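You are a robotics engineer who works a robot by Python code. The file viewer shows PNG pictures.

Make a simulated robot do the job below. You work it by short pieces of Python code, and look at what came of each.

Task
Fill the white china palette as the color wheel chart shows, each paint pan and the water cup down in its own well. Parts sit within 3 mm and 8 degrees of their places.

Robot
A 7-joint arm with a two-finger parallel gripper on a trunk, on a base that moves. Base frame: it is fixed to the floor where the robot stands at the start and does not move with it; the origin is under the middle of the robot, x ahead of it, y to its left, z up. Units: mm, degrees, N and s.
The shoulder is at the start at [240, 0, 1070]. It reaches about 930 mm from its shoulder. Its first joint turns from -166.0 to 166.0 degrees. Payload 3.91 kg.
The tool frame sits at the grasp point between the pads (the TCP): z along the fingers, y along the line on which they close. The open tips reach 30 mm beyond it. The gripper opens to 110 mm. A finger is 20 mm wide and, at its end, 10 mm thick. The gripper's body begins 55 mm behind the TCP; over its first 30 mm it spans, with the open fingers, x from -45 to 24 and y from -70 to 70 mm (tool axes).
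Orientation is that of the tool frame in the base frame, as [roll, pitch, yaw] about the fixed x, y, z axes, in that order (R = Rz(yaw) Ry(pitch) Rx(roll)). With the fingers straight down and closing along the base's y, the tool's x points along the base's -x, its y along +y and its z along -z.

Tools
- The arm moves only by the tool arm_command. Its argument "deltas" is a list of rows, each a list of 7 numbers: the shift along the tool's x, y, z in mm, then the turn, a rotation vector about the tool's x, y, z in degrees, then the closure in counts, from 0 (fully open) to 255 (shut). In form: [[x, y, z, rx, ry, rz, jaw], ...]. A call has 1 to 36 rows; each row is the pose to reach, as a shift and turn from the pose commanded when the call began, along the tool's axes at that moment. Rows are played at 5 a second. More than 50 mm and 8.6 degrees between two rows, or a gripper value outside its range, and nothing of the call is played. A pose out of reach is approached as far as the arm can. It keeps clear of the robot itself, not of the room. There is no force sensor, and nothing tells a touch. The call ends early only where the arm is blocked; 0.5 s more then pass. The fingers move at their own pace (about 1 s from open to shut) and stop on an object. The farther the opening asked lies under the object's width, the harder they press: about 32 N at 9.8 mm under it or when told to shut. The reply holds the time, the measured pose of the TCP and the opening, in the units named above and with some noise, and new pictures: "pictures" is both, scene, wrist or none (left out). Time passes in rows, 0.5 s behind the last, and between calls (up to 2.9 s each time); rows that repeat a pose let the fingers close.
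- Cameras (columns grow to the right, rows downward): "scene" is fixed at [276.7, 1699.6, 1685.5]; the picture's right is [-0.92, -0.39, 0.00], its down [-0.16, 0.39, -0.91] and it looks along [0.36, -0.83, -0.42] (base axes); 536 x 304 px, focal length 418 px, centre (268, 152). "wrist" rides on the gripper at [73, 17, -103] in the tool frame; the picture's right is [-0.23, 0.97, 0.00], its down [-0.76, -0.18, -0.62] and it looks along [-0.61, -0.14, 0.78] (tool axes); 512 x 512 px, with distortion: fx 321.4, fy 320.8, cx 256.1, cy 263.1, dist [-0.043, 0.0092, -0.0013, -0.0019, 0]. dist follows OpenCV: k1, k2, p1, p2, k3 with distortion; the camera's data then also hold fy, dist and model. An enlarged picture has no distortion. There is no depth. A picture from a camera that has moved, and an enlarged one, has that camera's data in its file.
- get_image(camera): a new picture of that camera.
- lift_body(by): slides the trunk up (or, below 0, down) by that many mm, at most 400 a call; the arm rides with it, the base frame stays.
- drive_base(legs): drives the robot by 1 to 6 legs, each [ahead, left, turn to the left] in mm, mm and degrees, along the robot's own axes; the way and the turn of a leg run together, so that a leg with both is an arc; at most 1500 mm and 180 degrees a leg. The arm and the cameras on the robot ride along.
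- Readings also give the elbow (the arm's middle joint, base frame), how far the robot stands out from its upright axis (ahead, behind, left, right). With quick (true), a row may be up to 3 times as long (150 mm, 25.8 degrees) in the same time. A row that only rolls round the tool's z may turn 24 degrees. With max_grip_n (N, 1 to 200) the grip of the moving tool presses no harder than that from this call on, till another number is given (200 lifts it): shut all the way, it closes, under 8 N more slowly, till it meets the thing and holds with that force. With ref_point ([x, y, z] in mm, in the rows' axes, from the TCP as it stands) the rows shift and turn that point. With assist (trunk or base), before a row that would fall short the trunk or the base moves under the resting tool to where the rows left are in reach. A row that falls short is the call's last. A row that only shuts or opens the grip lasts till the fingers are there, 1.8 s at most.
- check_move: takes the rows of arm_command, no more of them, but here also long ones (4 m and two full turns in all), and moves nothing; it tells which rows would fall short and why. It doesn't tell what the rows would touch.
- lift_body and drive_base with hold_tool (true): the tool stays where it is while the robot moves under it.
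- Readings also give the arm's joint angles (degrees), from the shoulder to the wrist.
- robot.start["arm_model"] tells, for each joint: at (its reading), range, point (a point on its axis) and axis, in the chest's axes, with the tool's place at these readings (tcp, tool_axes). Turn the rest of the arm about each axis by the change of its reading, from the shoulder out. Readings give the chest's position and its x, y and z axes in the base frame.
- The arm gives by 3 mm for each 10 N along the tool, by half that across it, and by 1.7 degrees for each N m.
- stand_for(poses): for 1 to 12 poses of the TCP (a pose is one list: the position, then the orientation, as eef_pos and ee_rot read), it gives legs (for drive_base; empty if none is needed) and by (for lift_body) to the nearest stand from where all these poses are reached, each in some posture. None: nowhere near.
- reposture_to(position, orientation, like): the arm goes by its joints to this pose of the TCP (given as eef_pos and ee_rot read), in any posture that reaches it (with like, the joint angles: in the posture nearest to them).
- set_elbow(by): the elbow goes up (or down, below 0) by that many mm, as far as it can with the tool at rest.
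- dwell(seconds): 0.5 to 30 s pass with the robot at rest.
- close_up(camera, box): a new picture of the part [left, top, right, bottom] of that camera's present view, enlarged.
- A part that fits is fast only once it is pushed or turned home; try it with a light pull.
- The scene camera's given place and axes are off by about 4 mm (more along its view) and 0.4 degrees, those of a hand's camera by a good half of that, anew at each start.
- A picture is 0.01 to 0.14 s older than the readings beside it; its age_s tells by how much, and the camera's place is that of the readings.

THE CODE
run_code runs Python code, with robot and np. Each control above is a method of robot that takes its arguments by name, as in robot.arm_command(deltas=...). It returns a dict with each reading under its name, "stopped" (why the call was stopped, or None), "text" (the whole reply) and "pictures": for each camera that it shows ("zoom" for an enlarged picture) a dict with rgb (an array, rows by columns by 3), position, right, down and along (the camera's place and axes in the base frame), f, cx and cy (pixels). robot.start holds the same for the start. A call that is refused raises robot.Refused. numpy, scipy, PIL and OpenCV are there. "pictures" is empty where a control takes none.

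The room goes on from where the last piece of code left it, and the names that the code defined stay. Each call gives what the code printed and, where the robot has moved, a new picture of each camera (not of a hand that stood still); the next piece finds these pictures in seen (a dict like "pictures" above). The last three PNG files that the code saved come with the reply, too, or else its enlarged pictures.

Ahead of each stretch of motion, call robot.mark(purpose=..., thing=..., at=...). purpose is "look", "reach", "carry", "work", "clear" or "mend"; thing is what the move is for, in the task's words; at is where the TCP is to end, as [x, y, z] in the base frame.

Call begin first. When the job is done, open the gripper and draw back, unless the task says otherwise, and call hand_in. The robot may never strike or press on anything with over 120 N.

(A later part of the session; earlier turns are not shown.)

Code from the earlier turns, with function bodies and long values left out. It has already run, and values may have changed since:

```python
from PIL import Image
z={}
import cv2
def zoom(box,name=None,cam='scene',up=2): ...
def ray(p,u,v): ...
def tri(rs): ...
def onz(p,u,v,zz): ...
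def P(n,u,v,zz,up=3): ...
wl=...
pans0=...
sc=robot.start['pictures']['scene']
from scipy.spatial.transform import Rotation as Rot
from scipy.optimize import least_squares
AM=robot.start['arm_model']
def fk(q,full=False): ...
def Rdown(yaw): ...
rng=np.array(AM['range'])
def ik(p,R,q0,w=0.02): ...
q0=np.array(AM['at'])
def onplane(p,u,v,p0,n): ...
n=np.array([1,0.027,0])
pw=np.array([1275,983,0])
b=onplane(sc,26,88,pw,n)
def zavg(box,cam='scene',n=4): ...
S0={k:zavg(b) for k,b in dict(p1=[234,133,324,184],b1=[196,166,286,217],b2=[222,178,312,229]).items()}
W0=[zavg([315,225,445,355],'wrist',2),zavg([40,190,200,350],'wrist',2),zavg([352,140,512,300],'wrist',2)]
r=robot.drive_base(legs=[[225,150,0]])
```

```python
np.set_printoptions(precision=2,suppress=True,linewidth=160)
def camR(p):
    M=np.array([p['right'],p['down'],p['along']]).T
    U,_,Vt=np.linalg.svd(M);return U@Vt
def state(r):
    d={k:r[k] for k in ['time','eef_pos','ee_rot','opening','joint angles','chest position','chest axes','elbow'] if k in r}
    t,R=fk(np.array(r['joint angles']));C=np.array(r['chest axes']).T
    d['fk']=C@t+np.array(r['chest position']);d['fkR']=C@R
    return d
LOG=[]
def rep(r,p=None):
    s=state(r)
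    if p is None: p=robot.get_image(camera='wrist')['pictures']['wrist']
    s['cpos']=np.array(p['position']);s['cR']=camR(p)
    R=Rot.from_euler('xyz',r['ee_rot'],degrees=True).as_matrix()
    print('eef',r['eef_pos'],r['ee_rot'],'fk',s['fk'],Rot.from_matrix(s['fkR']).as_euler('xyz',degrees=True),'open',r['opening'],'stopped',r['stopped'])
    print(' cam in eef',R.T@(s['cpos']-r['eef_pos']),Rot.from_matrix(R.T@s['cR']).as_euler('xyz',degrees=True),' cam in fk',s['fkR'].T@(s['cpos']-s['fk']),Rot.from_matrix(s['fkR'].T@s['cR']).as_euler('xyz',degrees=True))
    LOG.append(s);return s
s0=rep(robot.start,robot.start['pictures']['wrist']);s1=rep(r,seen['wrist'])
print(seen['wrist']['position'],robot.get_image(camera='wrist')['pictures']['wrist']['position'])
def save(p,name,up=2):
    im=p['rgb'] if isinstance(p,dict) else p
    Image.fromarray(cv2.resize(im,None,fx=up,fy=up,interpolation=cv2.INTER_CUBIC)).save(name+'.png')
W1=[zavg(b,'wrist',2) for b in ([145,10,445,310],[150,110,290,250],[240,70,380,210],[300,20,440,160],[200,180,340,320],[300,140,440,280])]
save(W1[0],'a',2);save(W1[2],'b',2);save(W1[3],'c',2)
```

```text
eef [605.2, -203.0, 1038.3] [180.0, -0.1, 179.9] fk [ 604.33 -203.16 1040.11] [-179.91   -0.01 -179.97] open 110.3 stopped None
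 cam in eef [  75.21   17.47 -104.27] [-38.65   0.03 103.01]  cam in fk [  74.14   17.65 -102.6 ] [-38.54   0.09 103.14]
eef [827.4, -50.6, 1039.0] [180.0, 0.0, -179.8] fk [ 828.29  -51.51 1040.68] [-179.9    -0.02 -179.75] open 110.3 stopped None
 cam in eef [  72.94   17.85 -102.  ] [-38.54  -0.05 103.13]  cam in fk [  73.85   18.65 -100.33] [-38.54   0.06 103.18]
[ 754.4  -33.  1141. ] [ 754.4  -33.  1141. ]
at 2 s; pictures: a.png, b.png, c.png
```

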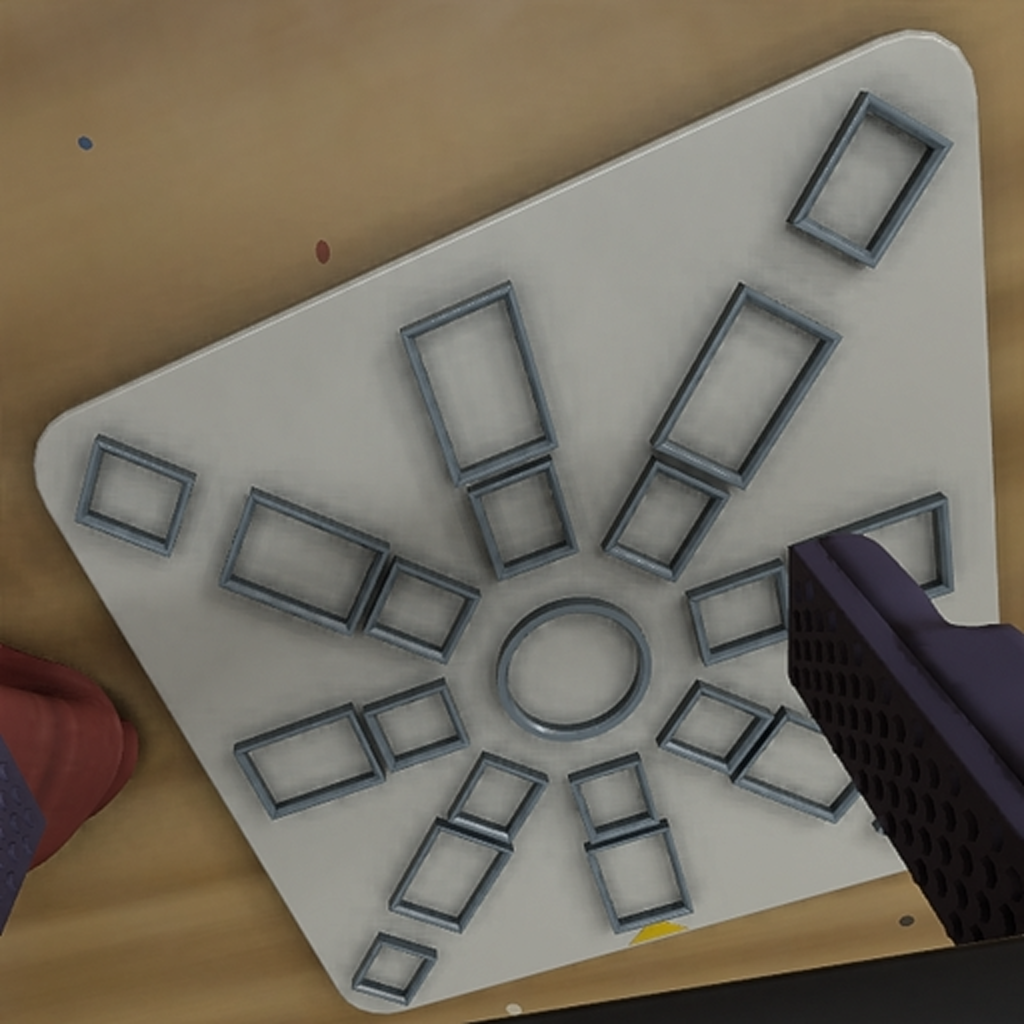

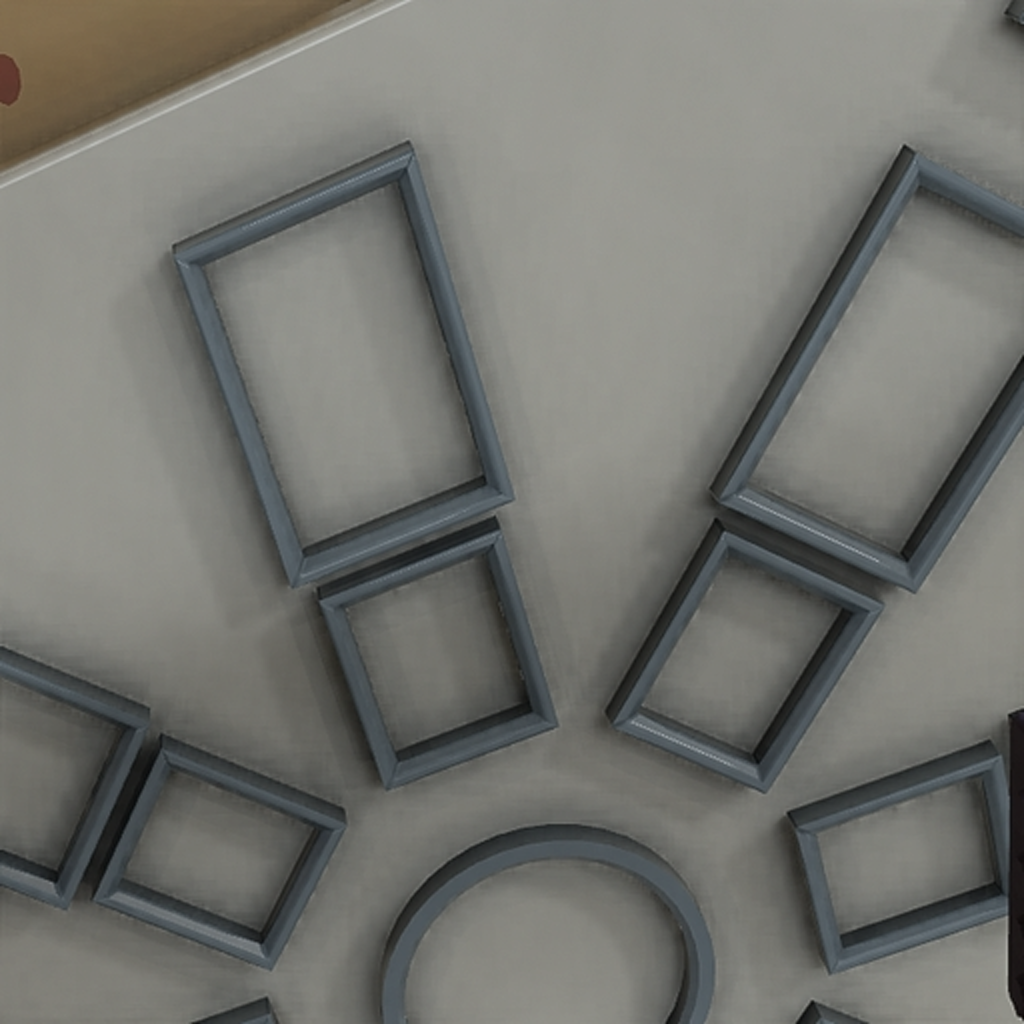

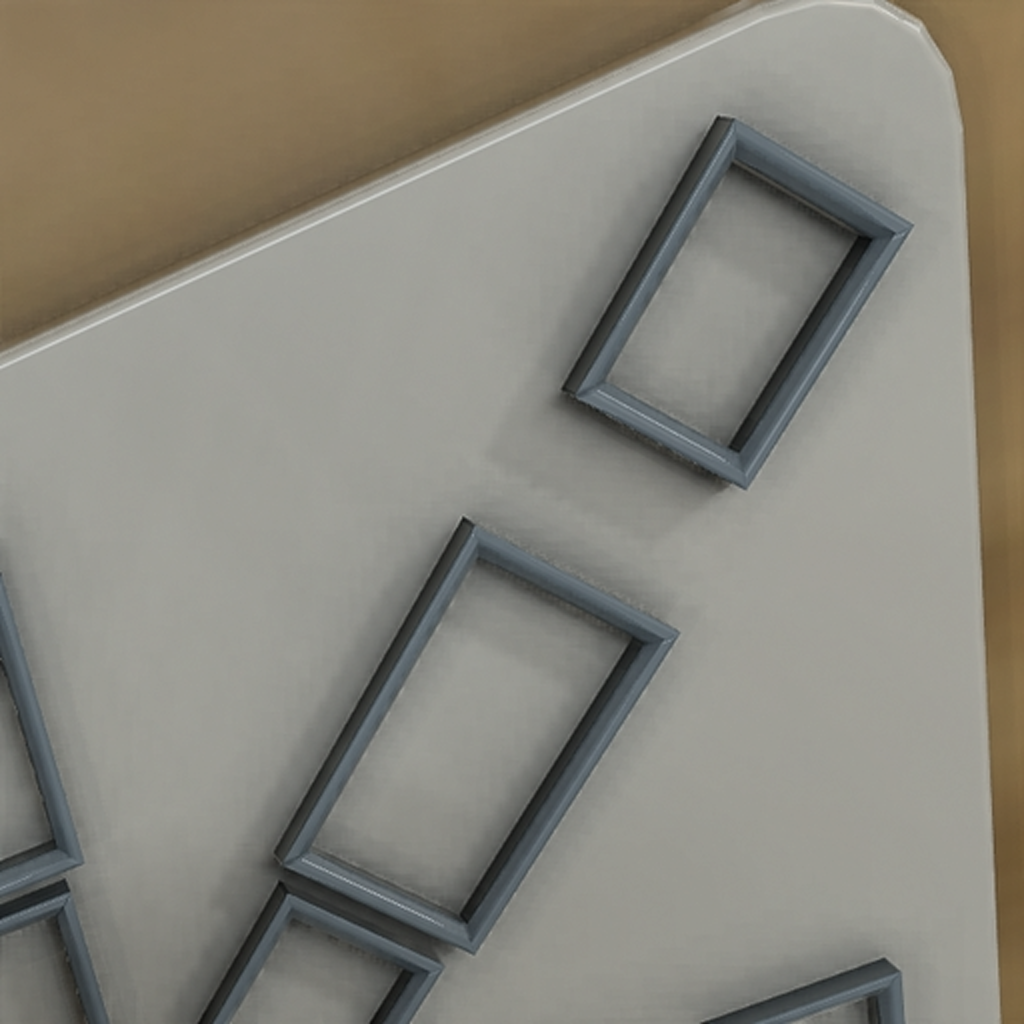

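```python
from scipy.ndimage import map_coordinates, gaussian_filter
def proj(p,X,pose=None):
    R,t=pose if pose is not None else (camR(p),np.array(p['position']))
    Y=(X-t)@R
    return np.stack([p['cx']+p['f']*Y[...,0]/Y[...,2],p['cy']+p['f']*Y[...,1]/Y[...,2]],-1)
def dpose(pose,d):
    R,t=pose;return (Rot.from_rotvec(np.radians(d[3:6])).as_matrix()@R,t+d[:3])
SN=['h','rs','rl','rc','Ls','Ws','Ll','Wl','t','c','Ro','Ri']
TH=np.array([5.5,61,100,155.5,30,26,46,32,2.5,1.5,26,23.])
SI={k:i for i,k in enumerate(SN)}
def e(k):
    v=np.zeros(len(SN));v[SI[k]]=1;return v
DIRS=['N','NE','E','SE','S','SW','W','NW']
WELLS={}
for i,d in enumerate(DIRS):
    WELLS['s'+d]=(-45*i,'rs','Ls','Ws');WELLS['l'+d]=(-45*i,'rl','Ll','Wl')
    if i%2: WELLS['c'+d]=(-45*i,'rc','Ls','Ws')
PAL=np.array([945.6,-10,8.6,808.])
def palpts(S,pal,th):
    a=S['A']@th;b=S['B']@th;zz=S['Z']@th;an=np.radians(S['ang']+pal[2])
    return np.stack([pal[0]+a*np.cos(an)-b*np.sin(an),pal[1]+a*np.sin(an)+b*np.cos(an),pal[3]+zz],-1)
def palsamples(cpos,pal,th,skip=(),ns=7,ring=True):
    A=[];B=[];Z=[];ang=[];T=[];N=[];W=[]
    def add(a,b,zv,an,tan,nrm,w):
        A.append(a);B.append(b);Z.append(zv);ang.append(an);T.append(tan);N.append(nrm);W.append(w)
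    for w,(an,rk,Lk,Wk) in WELLS.items():
        if w in skip: continue
        g=np.radians(an+pal[2]);u=np.array([np.cos(g),np.sin(g),0]);v=np.array([-np.sin(g),np.cos(g),0])
        c=np.array([pal[0],pal[1],pal[3]])+u*th[SI[rk]]
        for ax,sg in [(0,1),(0,-1),(1,1),(1,-1)]:
            n=(u if ax==0 else v)*sg;tan=v if ax==0 else u
            hk,ok=(Lk,Wk) if ax==0 else (Wk,Lk)
            dd=(cpos-c)@n-th[SI[hk]]/2;dz=cpos[2]-pal[3]
            adj=(ax==0 and ((w[0]=='s' and sg==1) or (w[0]=='l' and sg==-1)))
            for kind in 'oi':
                if kind=='o':
                    if adj: continue
                    off=e(hk)/2;zv=0*e('h') if dd>0 else e('h');half=e(ok)/2;lim=.8;nn=n
                else:
                    nn=-n;half=e(ok)/2-e('t');lim=.62
                    if dd+th[SI['t']]<0: off=e(hk)/2-e('t');zv=0*e('h')
                    elif dd<dz: off=e(hk)/2-e('t');zv=e('h')-e('c')
                    else: off=e(hk)/2-e('t')+e('c');zv=e('h')
                for s in np.linspace(-lim,lim,ns):
                    if ax==0: add(e(rk)+sg*off,s*half,zv,an,tan,nn,w)
                    else: add(e(rk)+s*half,sg*off,zv,an,tan,nn,w)
    if ring and 'ring' not in skip:
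        for an in range(0,360,10):
            g=np.radians(an+pal[2]);u=np.array([np.cos(g),np.sin(g),0]);v=np.array([-np.sin(g),np.cos(g),0])
            dd=(cpos-np.array([pal[0],pal[1],pal[3]]))@u-th[SI['Ro']]
            add(e('Ro'),0*e('h'),0*e('h') if dd>0 else e('h'),an,v,u,'ring')
            add(e('Ri'),0*e('h'),0*e('h') if dd<0 else e('h'),an,v,-u,'ring')
    return dict(A=np.array(A),B=np.array(B),Z=np.array(Z),ang=np.array(ang,float),T=np.array(T),N=np.array(N),W=np.array(W))
def sub(S,m): return {k:v[m] for k,v in S.items()}
def prep(p):
    if 'F' not in p: p['F']=gaussian_filter(p['rgb'].astype(np.float32),(0.6,0.6,0))
    return p['F']
def profiles(p,pose,X,T,N,rad,step=0.25):
    uv=proj(p,X,pose);t=proj(p,X+T*.5,pose)-uv;t/=np.linalg.norm(t,axis=1)[:,None]
    n=np.stack([-t[:,1],t[:,0]],1);sg=np.sign(((proj(p,X+N*.5,pose)-uv)*n).sum(1));n*=sg[:,None]
    s=np.arange(-rad-2,rad+2.01,step);F=prep(p)
    pr=0
    for k in (-1,0,1):
        Q=uv[:,None]+s[None,:,None]*n[:,None]+k*t[:,None]
        pr=pr+np.stack([map_coordinates(F[...,c],[Q[...,1]-.5,Q[...,0]-.5],order=1,mode='nearest') for c in range(3)],-1)/3
    H,Wd=F.shape[:2];m=(uv[:,0]>rad+4)&(uv[:,0]<Wd-rad-4)&(uv[:,1]>rad+4)&(uv[:,1]<H-rad-4)
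    return uv,n,s,pr,m
def peak(g,s,rad):
    g=np.where(np.abs(s)[None]<=rad,g,-1e9);i=g.argmax(1);r=np.arange(len(i))
    a,b,c=g[r,i-1],g[r,i],g[r,i+1];ok=(a>-1e8)&(c>-1e8)
    d=np.where(ok,0.5*(a-c)/np.where(ok,a-2*b+c-1e-9,1),0)
    return s[i]+d*(s[1]-s[0]),b,i,ok
def palmatch(p,pose,pal,th,rad,skip=(),ns=7):
    S=palsamples(pose[1],pal,th,skip,ns);X=palpts(S,pal,th)
    front=((X-pose[1])@pose[0])[:,2]>30;S=sub(S,front);X=X[front]
    uv,n,s,pr,m=profiles(p,pose,X,S['T'],S['N'],rad)
    g=np.gradient(pr[...,0],s,axis=1);d,b,i,ok=peak(g,s,rad);r=np.arange(len(i))
    o=pr[r,np.minimum(i+8,len(s)-1)];inn=pr[r,np.maximum(i-8,0)]
    m&=ok&(b>0.06*o[:,0])&(o[:,0]>70)&(o[:,2]>0.8*o[:,0])&(o[:,2]<1.1*o[:,0])&(np.abs(o[:,1]/(o[:,0]+1)-1)<.12)&(inn[:,2]>inn[:,0]*.98)&(inn[:,1]>inn[:,0]*.98)
    S['uv']=uv+d[:,None]*n;S['n']=n
    return sub(S,m)
def palres(p,pose,S,pal,th): return ((proj(p,palpts(S,pal,th),pose)-S['uv'])*S['n']).sum(1)
def draw(p,pts,name=None,up=2,im=None,col=(255,0,0)):
    if im is None: im=cv2.resize(p['rgb'],None,fx=up,fy=up,interpolation=cv2.INTER_CUBIC)
    for q in pts:
        if np.all(np.abs(q)<1e4): cv2.circle(im,(int(round((q[0]*up-.5)*8)),int(round((q[1]*up-.5)*8))),10,col,-1,cv2.LINE_AA,3)
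    if name: Image.fromarray(im).save(name+'.png')
    return im
pose0=lambda p:(camR(p),np.array(p['position'],float))
for nm,p in [('a',W1[0]),('b',S0['p1']),('c',W0[0])]:
    S=palsamples(p['position'],PAL,TH);draw(p,proj(p,palpts(S,PAL,TH)),nm)
```

```text
at 2 s; pictures: a.png, b.png, c.png
```

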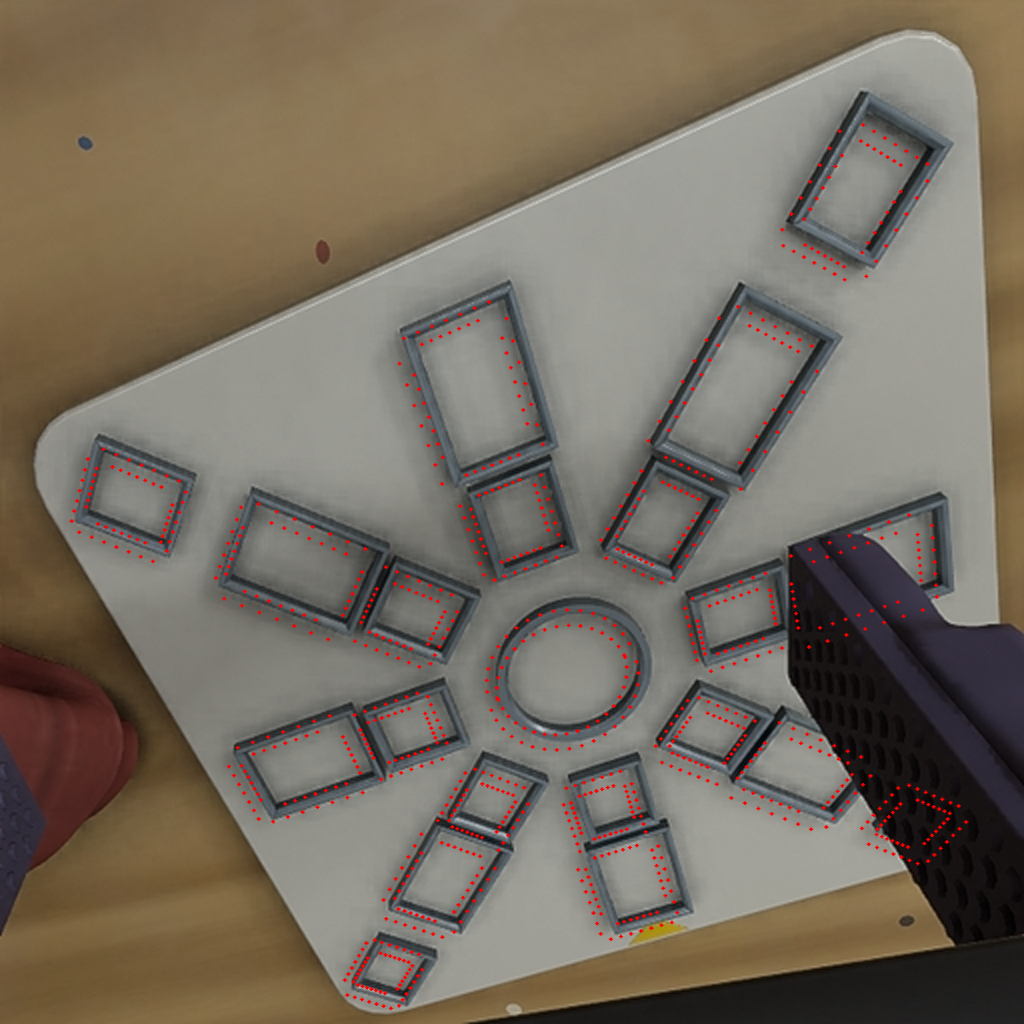

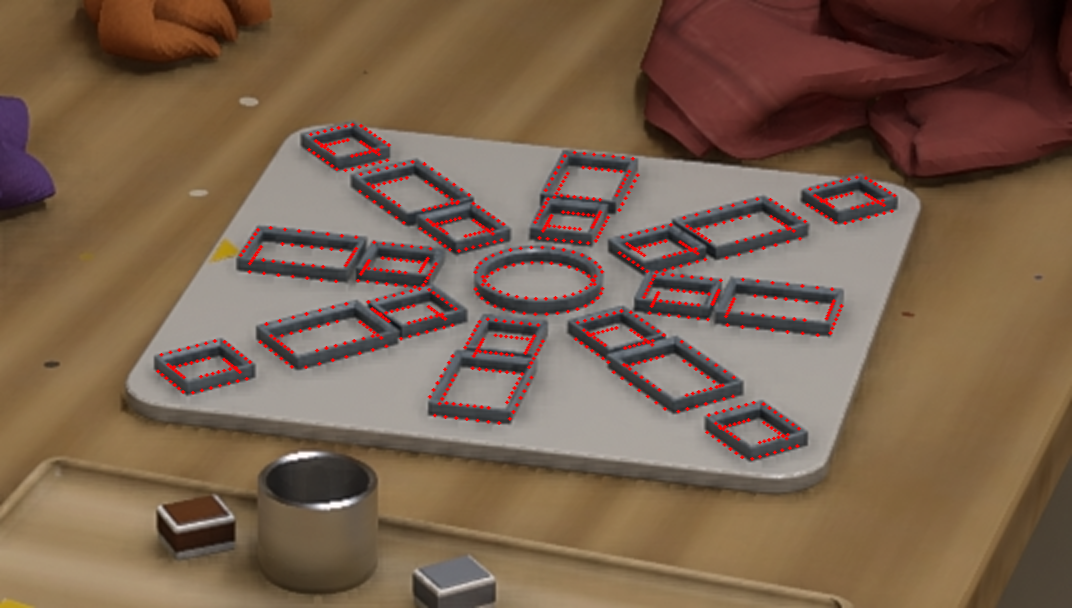

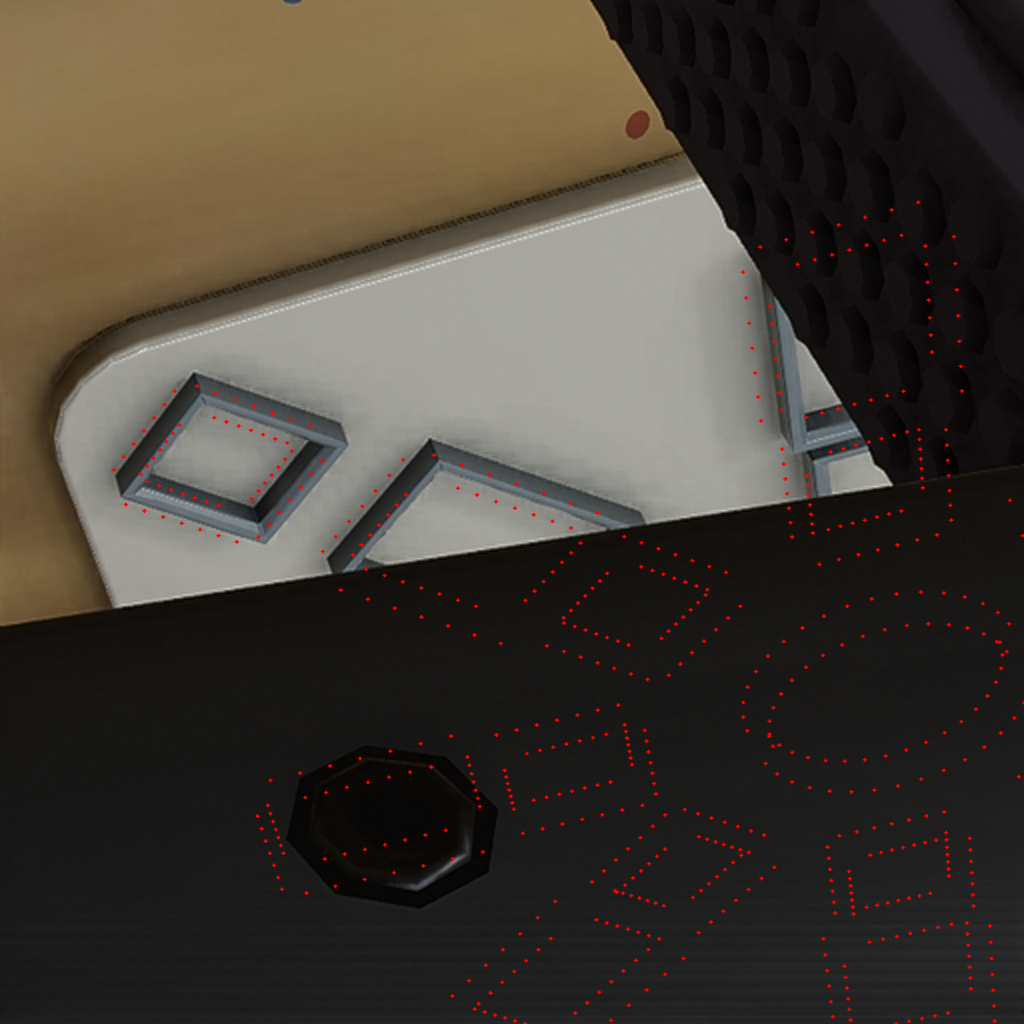

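```python
VIEWS=[dict(name='scene',pics=[S0['p1']],sig=(4,.4),d=np.zeros(6)),dict(name='w0',pics=[W0[0],W0[2]],sig=(1.2,.15),d=np.zeros(6)),dict(name='w1',pics=W1[1:],sig=(1.2,.15),d=np.zeros(6))]
def palbundle(VIEWS,pal,th,rads,freeth=True):
    for radmm in rads:
        M=[]
        for V in VIEWS:
            for p in V['pics']:
                ps=dpose(pose0(p),V['d']);sc_=p['f']/np.linalg.norm(ps[1]-pal[[0,1,3]])
                M.append((V,p,palmatch(p,ps,pal,th,max(2,radmm*sc_),V.get('skip',())),pose0(p)))
        th0=th.copy()
        def f(x):
            pl=x[:4];t=x[4:4+len(SN)];D=x[4+len(SN):].reshape(-1,6);out=[(t-th0)/(2 if (freeth and radmm<2.5) else .01)]
            for V,d in zip(VIEWS,D):
                out+=[d[:3]/V['sig'][0],d[3:]/V['sig'][1]]
                for V2,p,S,p0 in M:
                    if V2 is V and len(S['n']):
                        rr=palres(p,dpose(p0,d),S,pl,t)/(max(.5,radmm*.6));out.append(np.sign(rr)*np.sqrt(np.log1p(rr**2))*.7)
            return np.concatenate(out)
        x=least_squares(f,np.r_[pal,th,np.concatenate([V['d'] for V in VIEWS])],max_nfev=25).x
        pal=x[:4];th=x[4:4+len(SN)]
        for V,d in zip(VIEWS,x[4+len(SN):].reshape(-1,6)):V['d']=d
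    for V,p,S,p0 in M:
        rr=palres(p,dpose(p0,V['d']),S,pal,th);print(V['name'],len(rr),'med',round(np.median(np.abs(rr)),2) if len(rr) else 0,V['d'])
    print(pal,dict(zip(SN,np.round(th,2).tolist())))
    return pal,th
PAL,TH=palbundle(VIEWS,PAL,TH,[4,3,2,1.5,1,.8])
for nm,p,V in [('a',W1[2],VIEWS[2]),('b',S0['p1'],VIEWS[0]),('c',W1[4],VIEWS[2])]:
    ps=dpose(pose0(p),V['d']);S=palsamples(ps[1],PAL,TH);draw(p,proj(p,palpts(S,PAL,TH),ps),nm)
```

```text
scene 934 med 0.16 [-0.18  0.25  3.   -0.    0.27  0.04]
w0 84 med 0.09 [ 0.53  0.51 -0.87 -0.08  0.05  0.  ]
w0 62 med 0.08 [ 0.53  0.51 -0.87 -0.08  0.05  0.  ]
w1 258 med 0.08 [-0.5  -0.53  0.6  -0.08 -0.01 -0.  ]
w1 246 med 0.08 [-0.5  -0.53  0.6  -0.08 -0.01 -0.  ]
w1 104 med 0.1 [-0.5  -0.53  0.6  -0.08 -0.01 -0.  ]
w1 385 med 0.11 [-0.5  -0.53  0.6  -0.08 -0.01 -0.  ]
w1 332 med 0.1 [-0.5  -0.53  0.6  -0.08 -0.01 -0.  ]
[941.65  -6.84   9.17 809.22] {'h': 5.62, 'rs': 57.87, 'rl': 99.8, 'rc': 155.67, 'Ls': 31.09, 'Ws': 27.13, 'Ll': 47.05, 'Wl': 33.14, 't': 3.15, 'c': 1.77, 'Ro': 26.47, 'Ri': 23.0}
at 2 s; pictures: a.png, b.png, c.png
```

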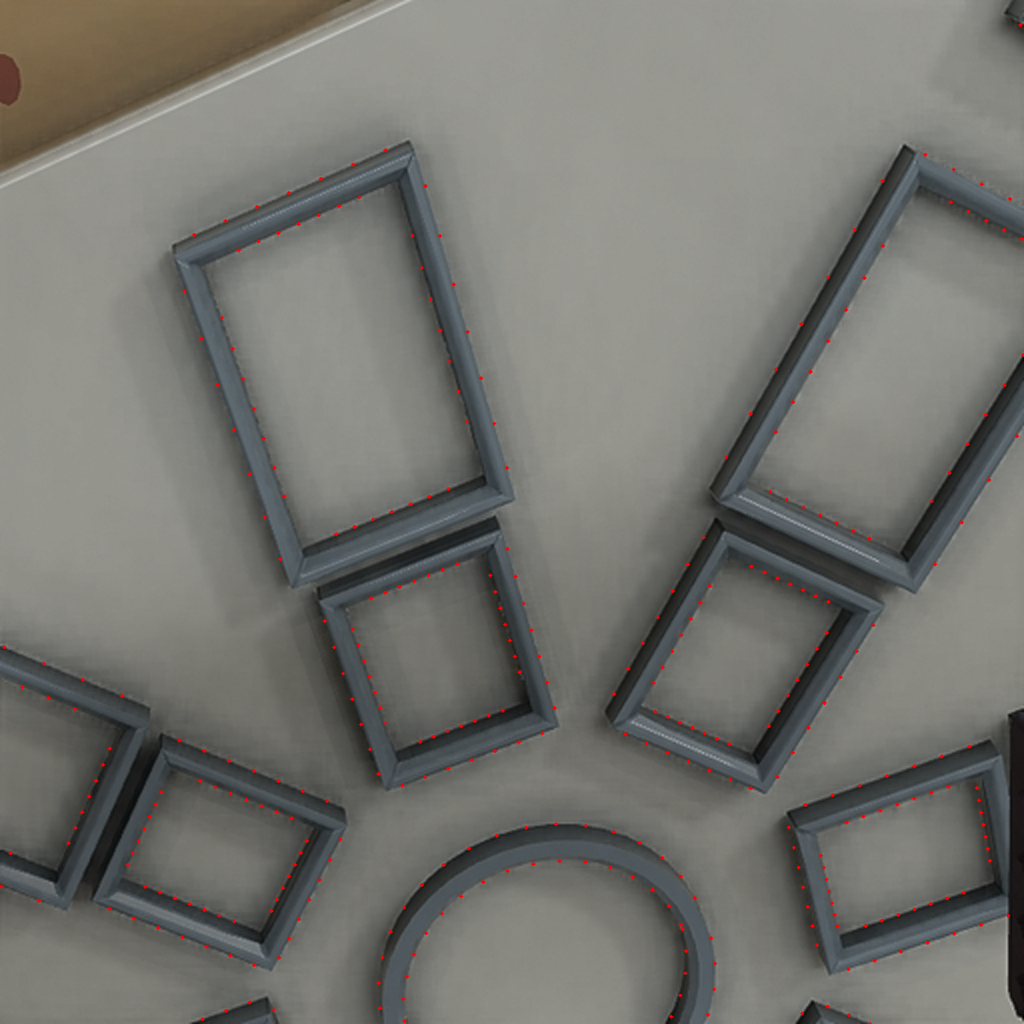

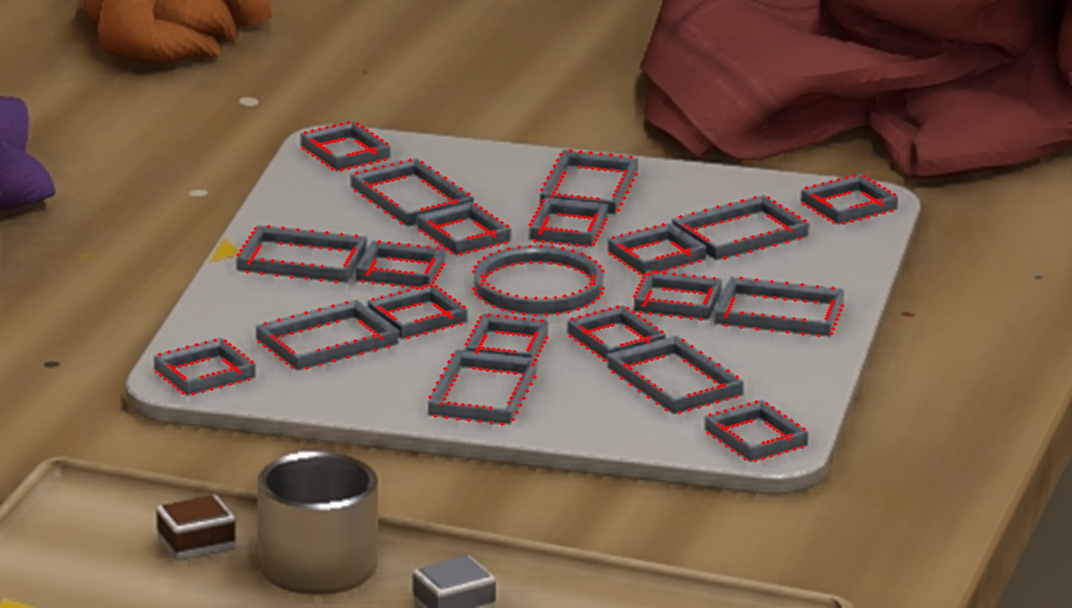

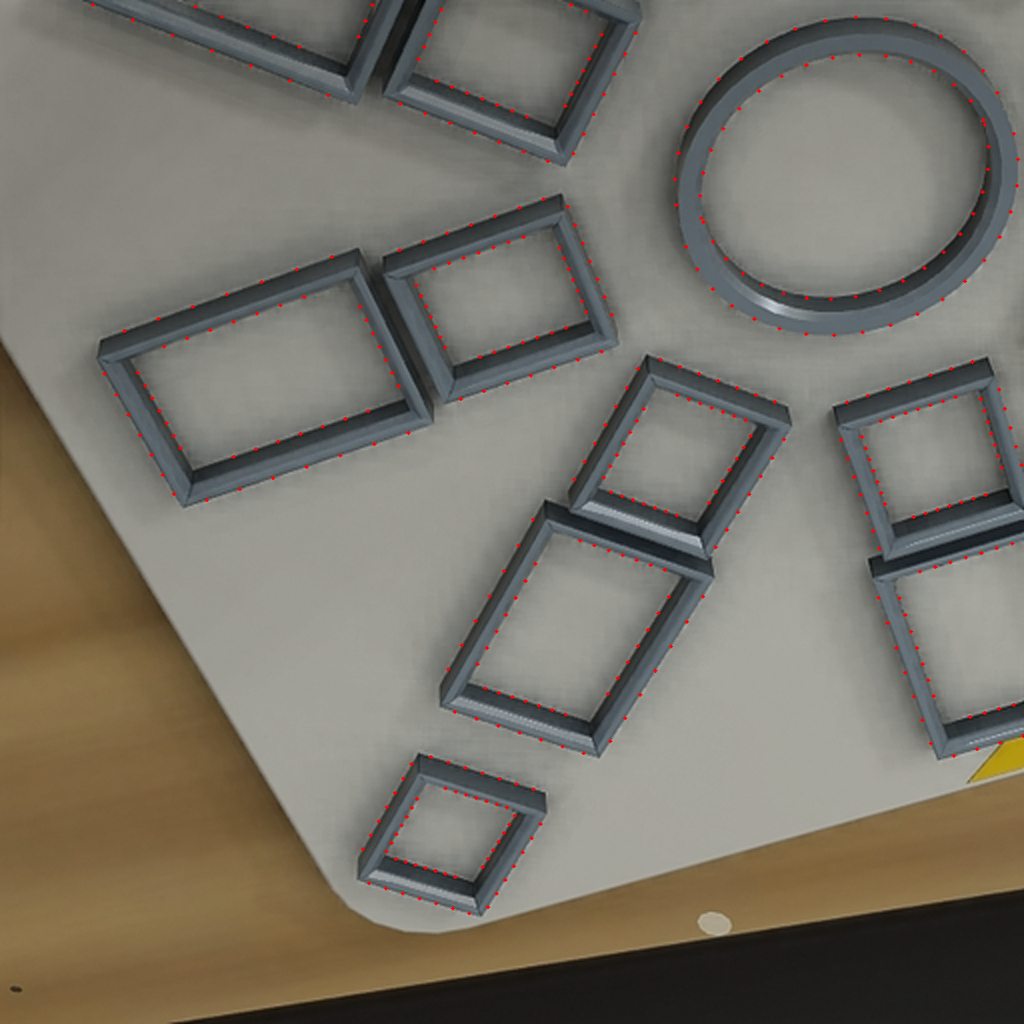

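```python
TH[SI['rs']]=58;TH[SI['rl']]=100;TH[SI['rc']]=156
for k,v in dict(Ls=31.12,Ws=27.15,Ll=47.12,Wl=33.18).items():TH[SI[k]]=v
PAL,TH=palbundle(VIEWS,PAL,TH,[1,.8],freeth=False)
SCP=dpose(pose0(sc),VIEWS[0]['d'])
def withpose(p,pose):
    q={k:v for k,v in p.items() if k not in('F',)};q['position']=pose[1];q['right'],q['down'],q['along']=pose[0].T;return q
def PS(n,u,v,zz,up=3): return onz(withpose(z[n],SCP),u/up,v/up,zz)
print('spots',[tri([ray(withpose(z['p1'],SCP),a[0]/3,a[1]/3),ray(withpose(W1[0],dpose(pose0(W1[0]),VIEWS[2]['d'])),b[0]/2,b[1]/2)])[0] for a,b in [((1361,471),(322,252)),((1557,416),(85,143)),((297,290),(514,1009)),((77,547),(906,920))]])
PANS={}
for k,(n,v) in pans0.items():
    q=np.array([PS(n,*a,819) for a in v]);ed=q-np.roll(q,1,0);ln=np.linalg.norm(ed,axis=1)
    i=0 if ln[0]+ln[2]>ln[1]+ln[3] else 1
    d=ed[i]-ed[i+2];PANS[k]=np.array([*q.mean(0)[:2],np.degrees(np.arctan2(d[1],d[0]))%180])
DIM={'L':(40,26),'S':(24,20)}
def rect(c,an,L,W):
    g=np.radians(an);u=np.array([np.cos(g),np.sin(g)]);v=np.array([-u[1],u[0]])
    return np.array([c+u*L/2*a+v*W/2*b for a,b in[(1,1),(-1,1),(-1,-1),(1,-1)]])
def dens(q): return np.concatenate([np.linspace(q[i],q[(i+1)%4],25) for i in range(4)])
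from scipy.spatial.distance import cdist
def room(k,others,gap=5):
    c=PANS[k][:2];an=PANS[k][2];W=DIM[k[0]][1]
    F=dens(rect(c,an,20,W+2*gap+22))
    return sorted((round(cdist(F,dens(rect(PANS[o][:2],PANS[o][2],*DIM[o[0]]))).min(),1),o) for o in others if o!=k)[:2]
for k in PANS: print(k,PANS[k],room(k,PANS))
print('cup',[PS('b1',1155,130,zz) for zz in (838,840,842)],PS('b1',1155,260,804))
def wellpose(w):
    if w=='ring': return np.array([PAL[0],PAL[1],PAL[2]])
    an,rk,_,_=WELLS[w];g=np.radians(an+PAL[2]);return np.array([PAL[0]+TH[SI[rk]]*np.cos(g),PAL[1]+TH[SI[rk]]*np.sin(g),an+PAL[2]])
cols=['yellow','orange','red','pink','purple','blue','teal','green']
GOAL={}
for i,c in enumerate(cols): GOAL['L'+c]='l'+DIRS[i];GOAL['S'+c]='s'+DIRS[(i+4)%8]
GOAL.update(Swhite='cNE',Sbrown='cSE',Sblack='cSW',Sgray='cNW')
for k,w in GOAL.items(): print(k,w,wellpose(w))
# commanded pose
CMD=dict(p=np.array([828.,-51.,1039.5]),R=Rdown(180.22),yaw=180.22,jaw=0)
def rows_for(poses):
    out=[]
    for p,R,j in poses:
        out.append([*(CMD['R'].T@(p-CMD['p'])),*np.degrees(Rot.from_matrix(CMD['R'].T@R).as_rotvec()),float(j)])
    return [[round(float(a),3) for a in r_] for r_ in out]
TILT=np.eye(3)
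def Rt(yaw): return Rdown(yaw)@TILT
def timed(Pd,Yd,Jd,v=44,w=8,ramp=3.):
    ds=np.maximum(np.linalg.norm(np.diff(Pd,axis=0),axis=1)/v,np.abs(np.diff(Yd))/w)+1e-9
    s=np.r_[0,np.cumsum(ds)];L=s[-1]
    T=L+ramp if L>=ramp else 2*np.sqrt(L*ramp);n=max(1,int(np.ceil(T)));ta=min(ramp,T/2)
    t=np.arange(1,n+1)/n*T
    u=np.where(t<ta,t**2/2/ramp,np.where(t>T-ta,L-(T-t)**2/2/ramp,t-ramp/2))
    return [(np.array([np.interp(a,s,Pd[:,i]) for i in range(3)]),float(np.interp(a,s,Yd)),float(np.interp(a,s,Jd))) for a in u]
def bez(C,n=300):
    from scipy.special import comb
    t=np.linspace(0,1,n)[:,None];k=len(C)-1
    return sum(comb(k,i)*t**i*(1-t)**(k-i)*np.array(C[i],float) for i in range(k+1))
def sstep(t,a=0,b=1):
    t=np.clip((t-a)/(b-a),0,1);return t*t*(3-2*t)
def play(seq,check=False,**kw):
    rows=rows_for([(p,Rt(y),round(j)) for p,y,j in seq])
    if check: return robot.check_move(deltas=rows)['text']
    r=robot.arm_command(deltas=rows,**kw)
    p,y,j=seq[-1];CMD.update(p=np.array(p,float),R=Rt(y),yaw=y,jaw=round(j))
    if r['stopped']: print('STOPPED',r['text'])
    return r
tgt=np.array([932,237,905.])
Pd=bez([CMD['p'],CMD['p']+[35,100,0],tgt+[0,0,90],tgt]);t=np.linspace(0,1,len(Pd))
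seq=timed(Pd,CMD['yaw']+(176-CMD['yaw'])*sstep(t),100*sstep(t,0,.8))
print(len(seq),play(seq,check=True))
```

```text
scene 935 med 0.16 [-0.86  3.5   3.75 -0.    0.27  0.04]
w0 84 med 0.12 [ 0.32  0.23 -0.85 -0.08  0.05 -0.  ]
w0 62 med 0.1 [ 0.32  0.23 -0.85 -0.08  0.05 -0.  ]
w1 258 med 0.08 [-0.23 -0.55  0.52 -0.08 -0.02  0.  ]
w1 246 med 0.09 [-0.23 -0.55  0.52 -0.08 -0.02  0.  ]
w1 104 med 0.1 [-0.23 -0.55  0.52 -0.08 -0.02  0.  ]
w1 385 med 0.12 [-0.23 -0.55  0.52 -0.08 -0.02  0.  ]
w1 333 med 0.12 [-0.23 -0.55  0.52 -0.08 -0.02  0.  ]
[942.31  -6.77   9.17 808.48] {'h': 5.62, 'rs': 57.99, 'rl': 100.0, 'rc': 156.0, 'Ls': 31.13, 'Ws': 27.16, 'Ll': 47.12, 'Wl': 33.18, 't': 3.14, 'c': 1.77, 'Ro': 26.48, 'Ri': 23.0}
spots [array([800.86, -60.19, 799.58]), array([ 761.97, -115.51,  799.46]), array([1117.3 ,  -51.54,  799.3 ]), array([1100.58,  120.78,  799.13])]
Lyellow [1002.6   350.44   83.55] [(np.float64(32.7), 'Spurple'), (np.float64(40.2), 'Lpink')]
Lorange [911.69 337.67 179.64] [(np.float64(2.3), 'Lpink'), (np.float64(43.0), 'Lred')]
Lpink [916.18 382.44 174.62] [(np.float64(2.0), 'Lorange'), (np.float64(22.3), 'Steal')]
Lred [841.5  395.08   1.9 ] [(np.float64(2.6), 'Lblue'), (np.float64(42.3), 'Lorange')]
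Lblue [826.19 445.32  56.36] [(np.float64(12.8), 'Lred'), (np.float64(21.2), 'Sblack')]
Lteal [1004.32  459.64   79.97] [(np.float64(3.7), 'Sorange'), (np.float64(35.6), 'Sblue')]
Lpurple [907.01 531.75 173.84] [(np.float64(2.2), 'Spink'), (np.float64(37.6), 'Steal')]
Lgreen [763.44 331.66  89.05] [(np.float64(23.3), 'Syellow'), (np.float64(43.6), 'Sred')]
Sbrown [978.66 243.06  49.07] [(np.float64(64.4), 'Sgray'), (np.float64(66.3), 'Lorange')]
Sgray [872.83 249.23  51.97] [(np.float64(16.9), 'Sred'), (np.float64(29.5), 'Syellow')]
Spurple [990.77 405.41 170.68] [(np.float64(6.8), 'Lyellow'), (np.float64(9.6), 'Lteal')]
Sorange [961.77 465.35  81.3 ] [(np.float64(3.7), 'Lteal'), (np.float64(5.1), 'Steal')]
Steal [918.22 448.9   60.94] [(np.float64(6.8), 'Spink'), (np.float64(10.9), 'Sorange')]
Spink [914.97 487.69  93.81] [(np.float64(12.1), 'Sorange'), (np.float64(13.5), 'Steal')]
Sblue [995.72 517.74 169.29] [(np.float64(9.6), 'Lteal'), (np.float64(19.9), 'Sorange')]
Sred [817.6  269.52 178.67] [(np.float64(0.3), 'Syellow'), (np.float64(28.7), 'Swhite')]
Syellow [826.1  304.56  96.61] [(np.float64(12.3), 'Sred'), (np.float64(23.0), 'Lgreen')]
Swhite [763.13 249.37 151.22] [(np.float64(21.1), 'Sred'), (np.float64(34.6), 'Lgreen')]
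Sgreen [762.46 416.9  147.39] [(np.float64(19.6), 'Lblue'), (np.float64(26.5), 'Sblack')]
Sblack [771.29 480.63 171.39] [(np.float64(24.3), 'Sgreen'), (np.float64(32.2), 'Lblue')]
cup [array([933.45, 234.63, 838.  ]), array([931.9 , 238.08, 840.  ]), array([930.36, 241.53, 842.  ])] [932.01 238.12 804.  ]
Lyellow lN [1041.03    9.16    9.17]
Syellow sS [ 885.06  -16.01 -170.83]
Lorange lNE [1023.38  -65.31  -35.83]
Sorange sSW [ 895.29   27.17 -215.83]
Lred lE [ 958.24 -105.5   -80.83]
Sred sW [ 933.07   50.48 -260.83]
Lpink lSE [ 883.77  -87.85 -125.83]
Spink sNW [ 976.25   40.24 -305.83]
Lpurple lS [ 843.58  -22.71 -170.83]
Spurple sN [999.56   2.47   9.17]
Lblue lSW [ 861.23   51.77 -215.83]
Sblue sNE [989.32 -40.72 -35.83]
Lteal lW [ 926.37   91.95 -260.83]
Steal sE [951.55 -64.02 -80.83]
Lgreen lNW [1000.85   74.31 -305.83]
Sgreen sSE [ 908.36  -53.79 -125.83]
Swhite cNE [1068.78  -98.09  -35.83]
Sbrown cSE [ 850.99 -133.25 -125.83]
Sblack cSW [ 815.83   84.54 -215.83]
Sgray cNW [1033.62  119.7  -305.83]
12 every row is in reach
at 2 s; pictures: scene, wrist
```

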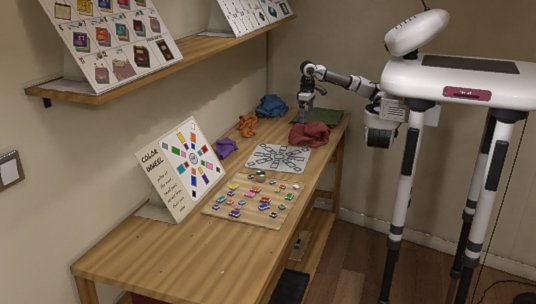

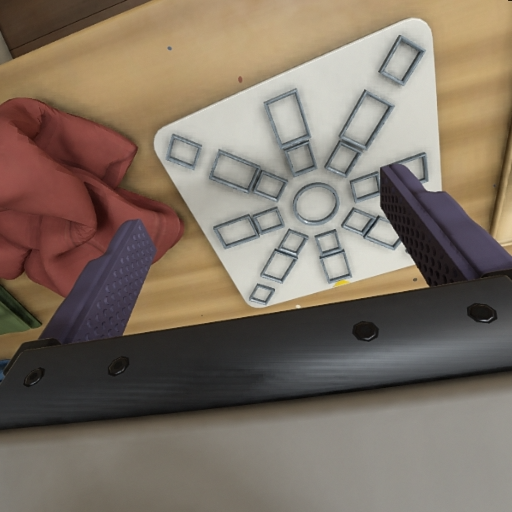

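```python
F1=dict(wl=zavg([85,200,185,300],'wrist',2),wr=zavg([355,145,455,245],'wrist',2),sc=zavg([265,85,355,136]))
robot.mark(purpose='reach',thing='water cup',at=[932,237,905])
r=play(seq);print(r['text']);s2=rep(r)
F2=dict(w=zavg([130,130,430,430],'wrist',2),sc=zavg([215,135,305,186]))
save(F2['w'],'a');save(F2['sc'],'b',3);save(F1['sc'],'c',3)
```

```text
time: 4.9
eef_pos: [931.9, 238.1, 904.6]
ee_rot: [-179.9, -0.2, 176.2]
opening: 67.2
joint angles: [43.8, 102.4, -93.0, 108.2, -79.1, 83.6, -112.5]
elbow: [739.9, -67.9, 1143.2]
joints allow a turn about the tool's z of: [290.0, -60.0]
trunk travel left (down, up): [-585.0, 98.0]
robot x, y, heading: [225.5, 145.7, -0.1]
stands out: [758.0, 340.0, 340.0, 340.0]
chest position: [363.8, 149.6, 1070.5]
chest axes: [[1.0, 0.0038, 0.0], [-0.0038, 1.0, 0.0001], [0.0, -0.0001, 1.0]]
eef [931.9, 238.1, 904.6] [-179.9, -0.2, 176.2] fk [932.8  237.83 905.96] [-179.77   -0.08  176.16] open 67.2 stopped None
 cam in eef [  72.75   18.46 -102.68] [-38.64  -0.01 103.23]  cam in fk [  73.46   18.4  -101.51] [-38.49   0.08 103.2 ]
at 5 s; pictures: scene, wrist, a.png, b.png, c.png
```

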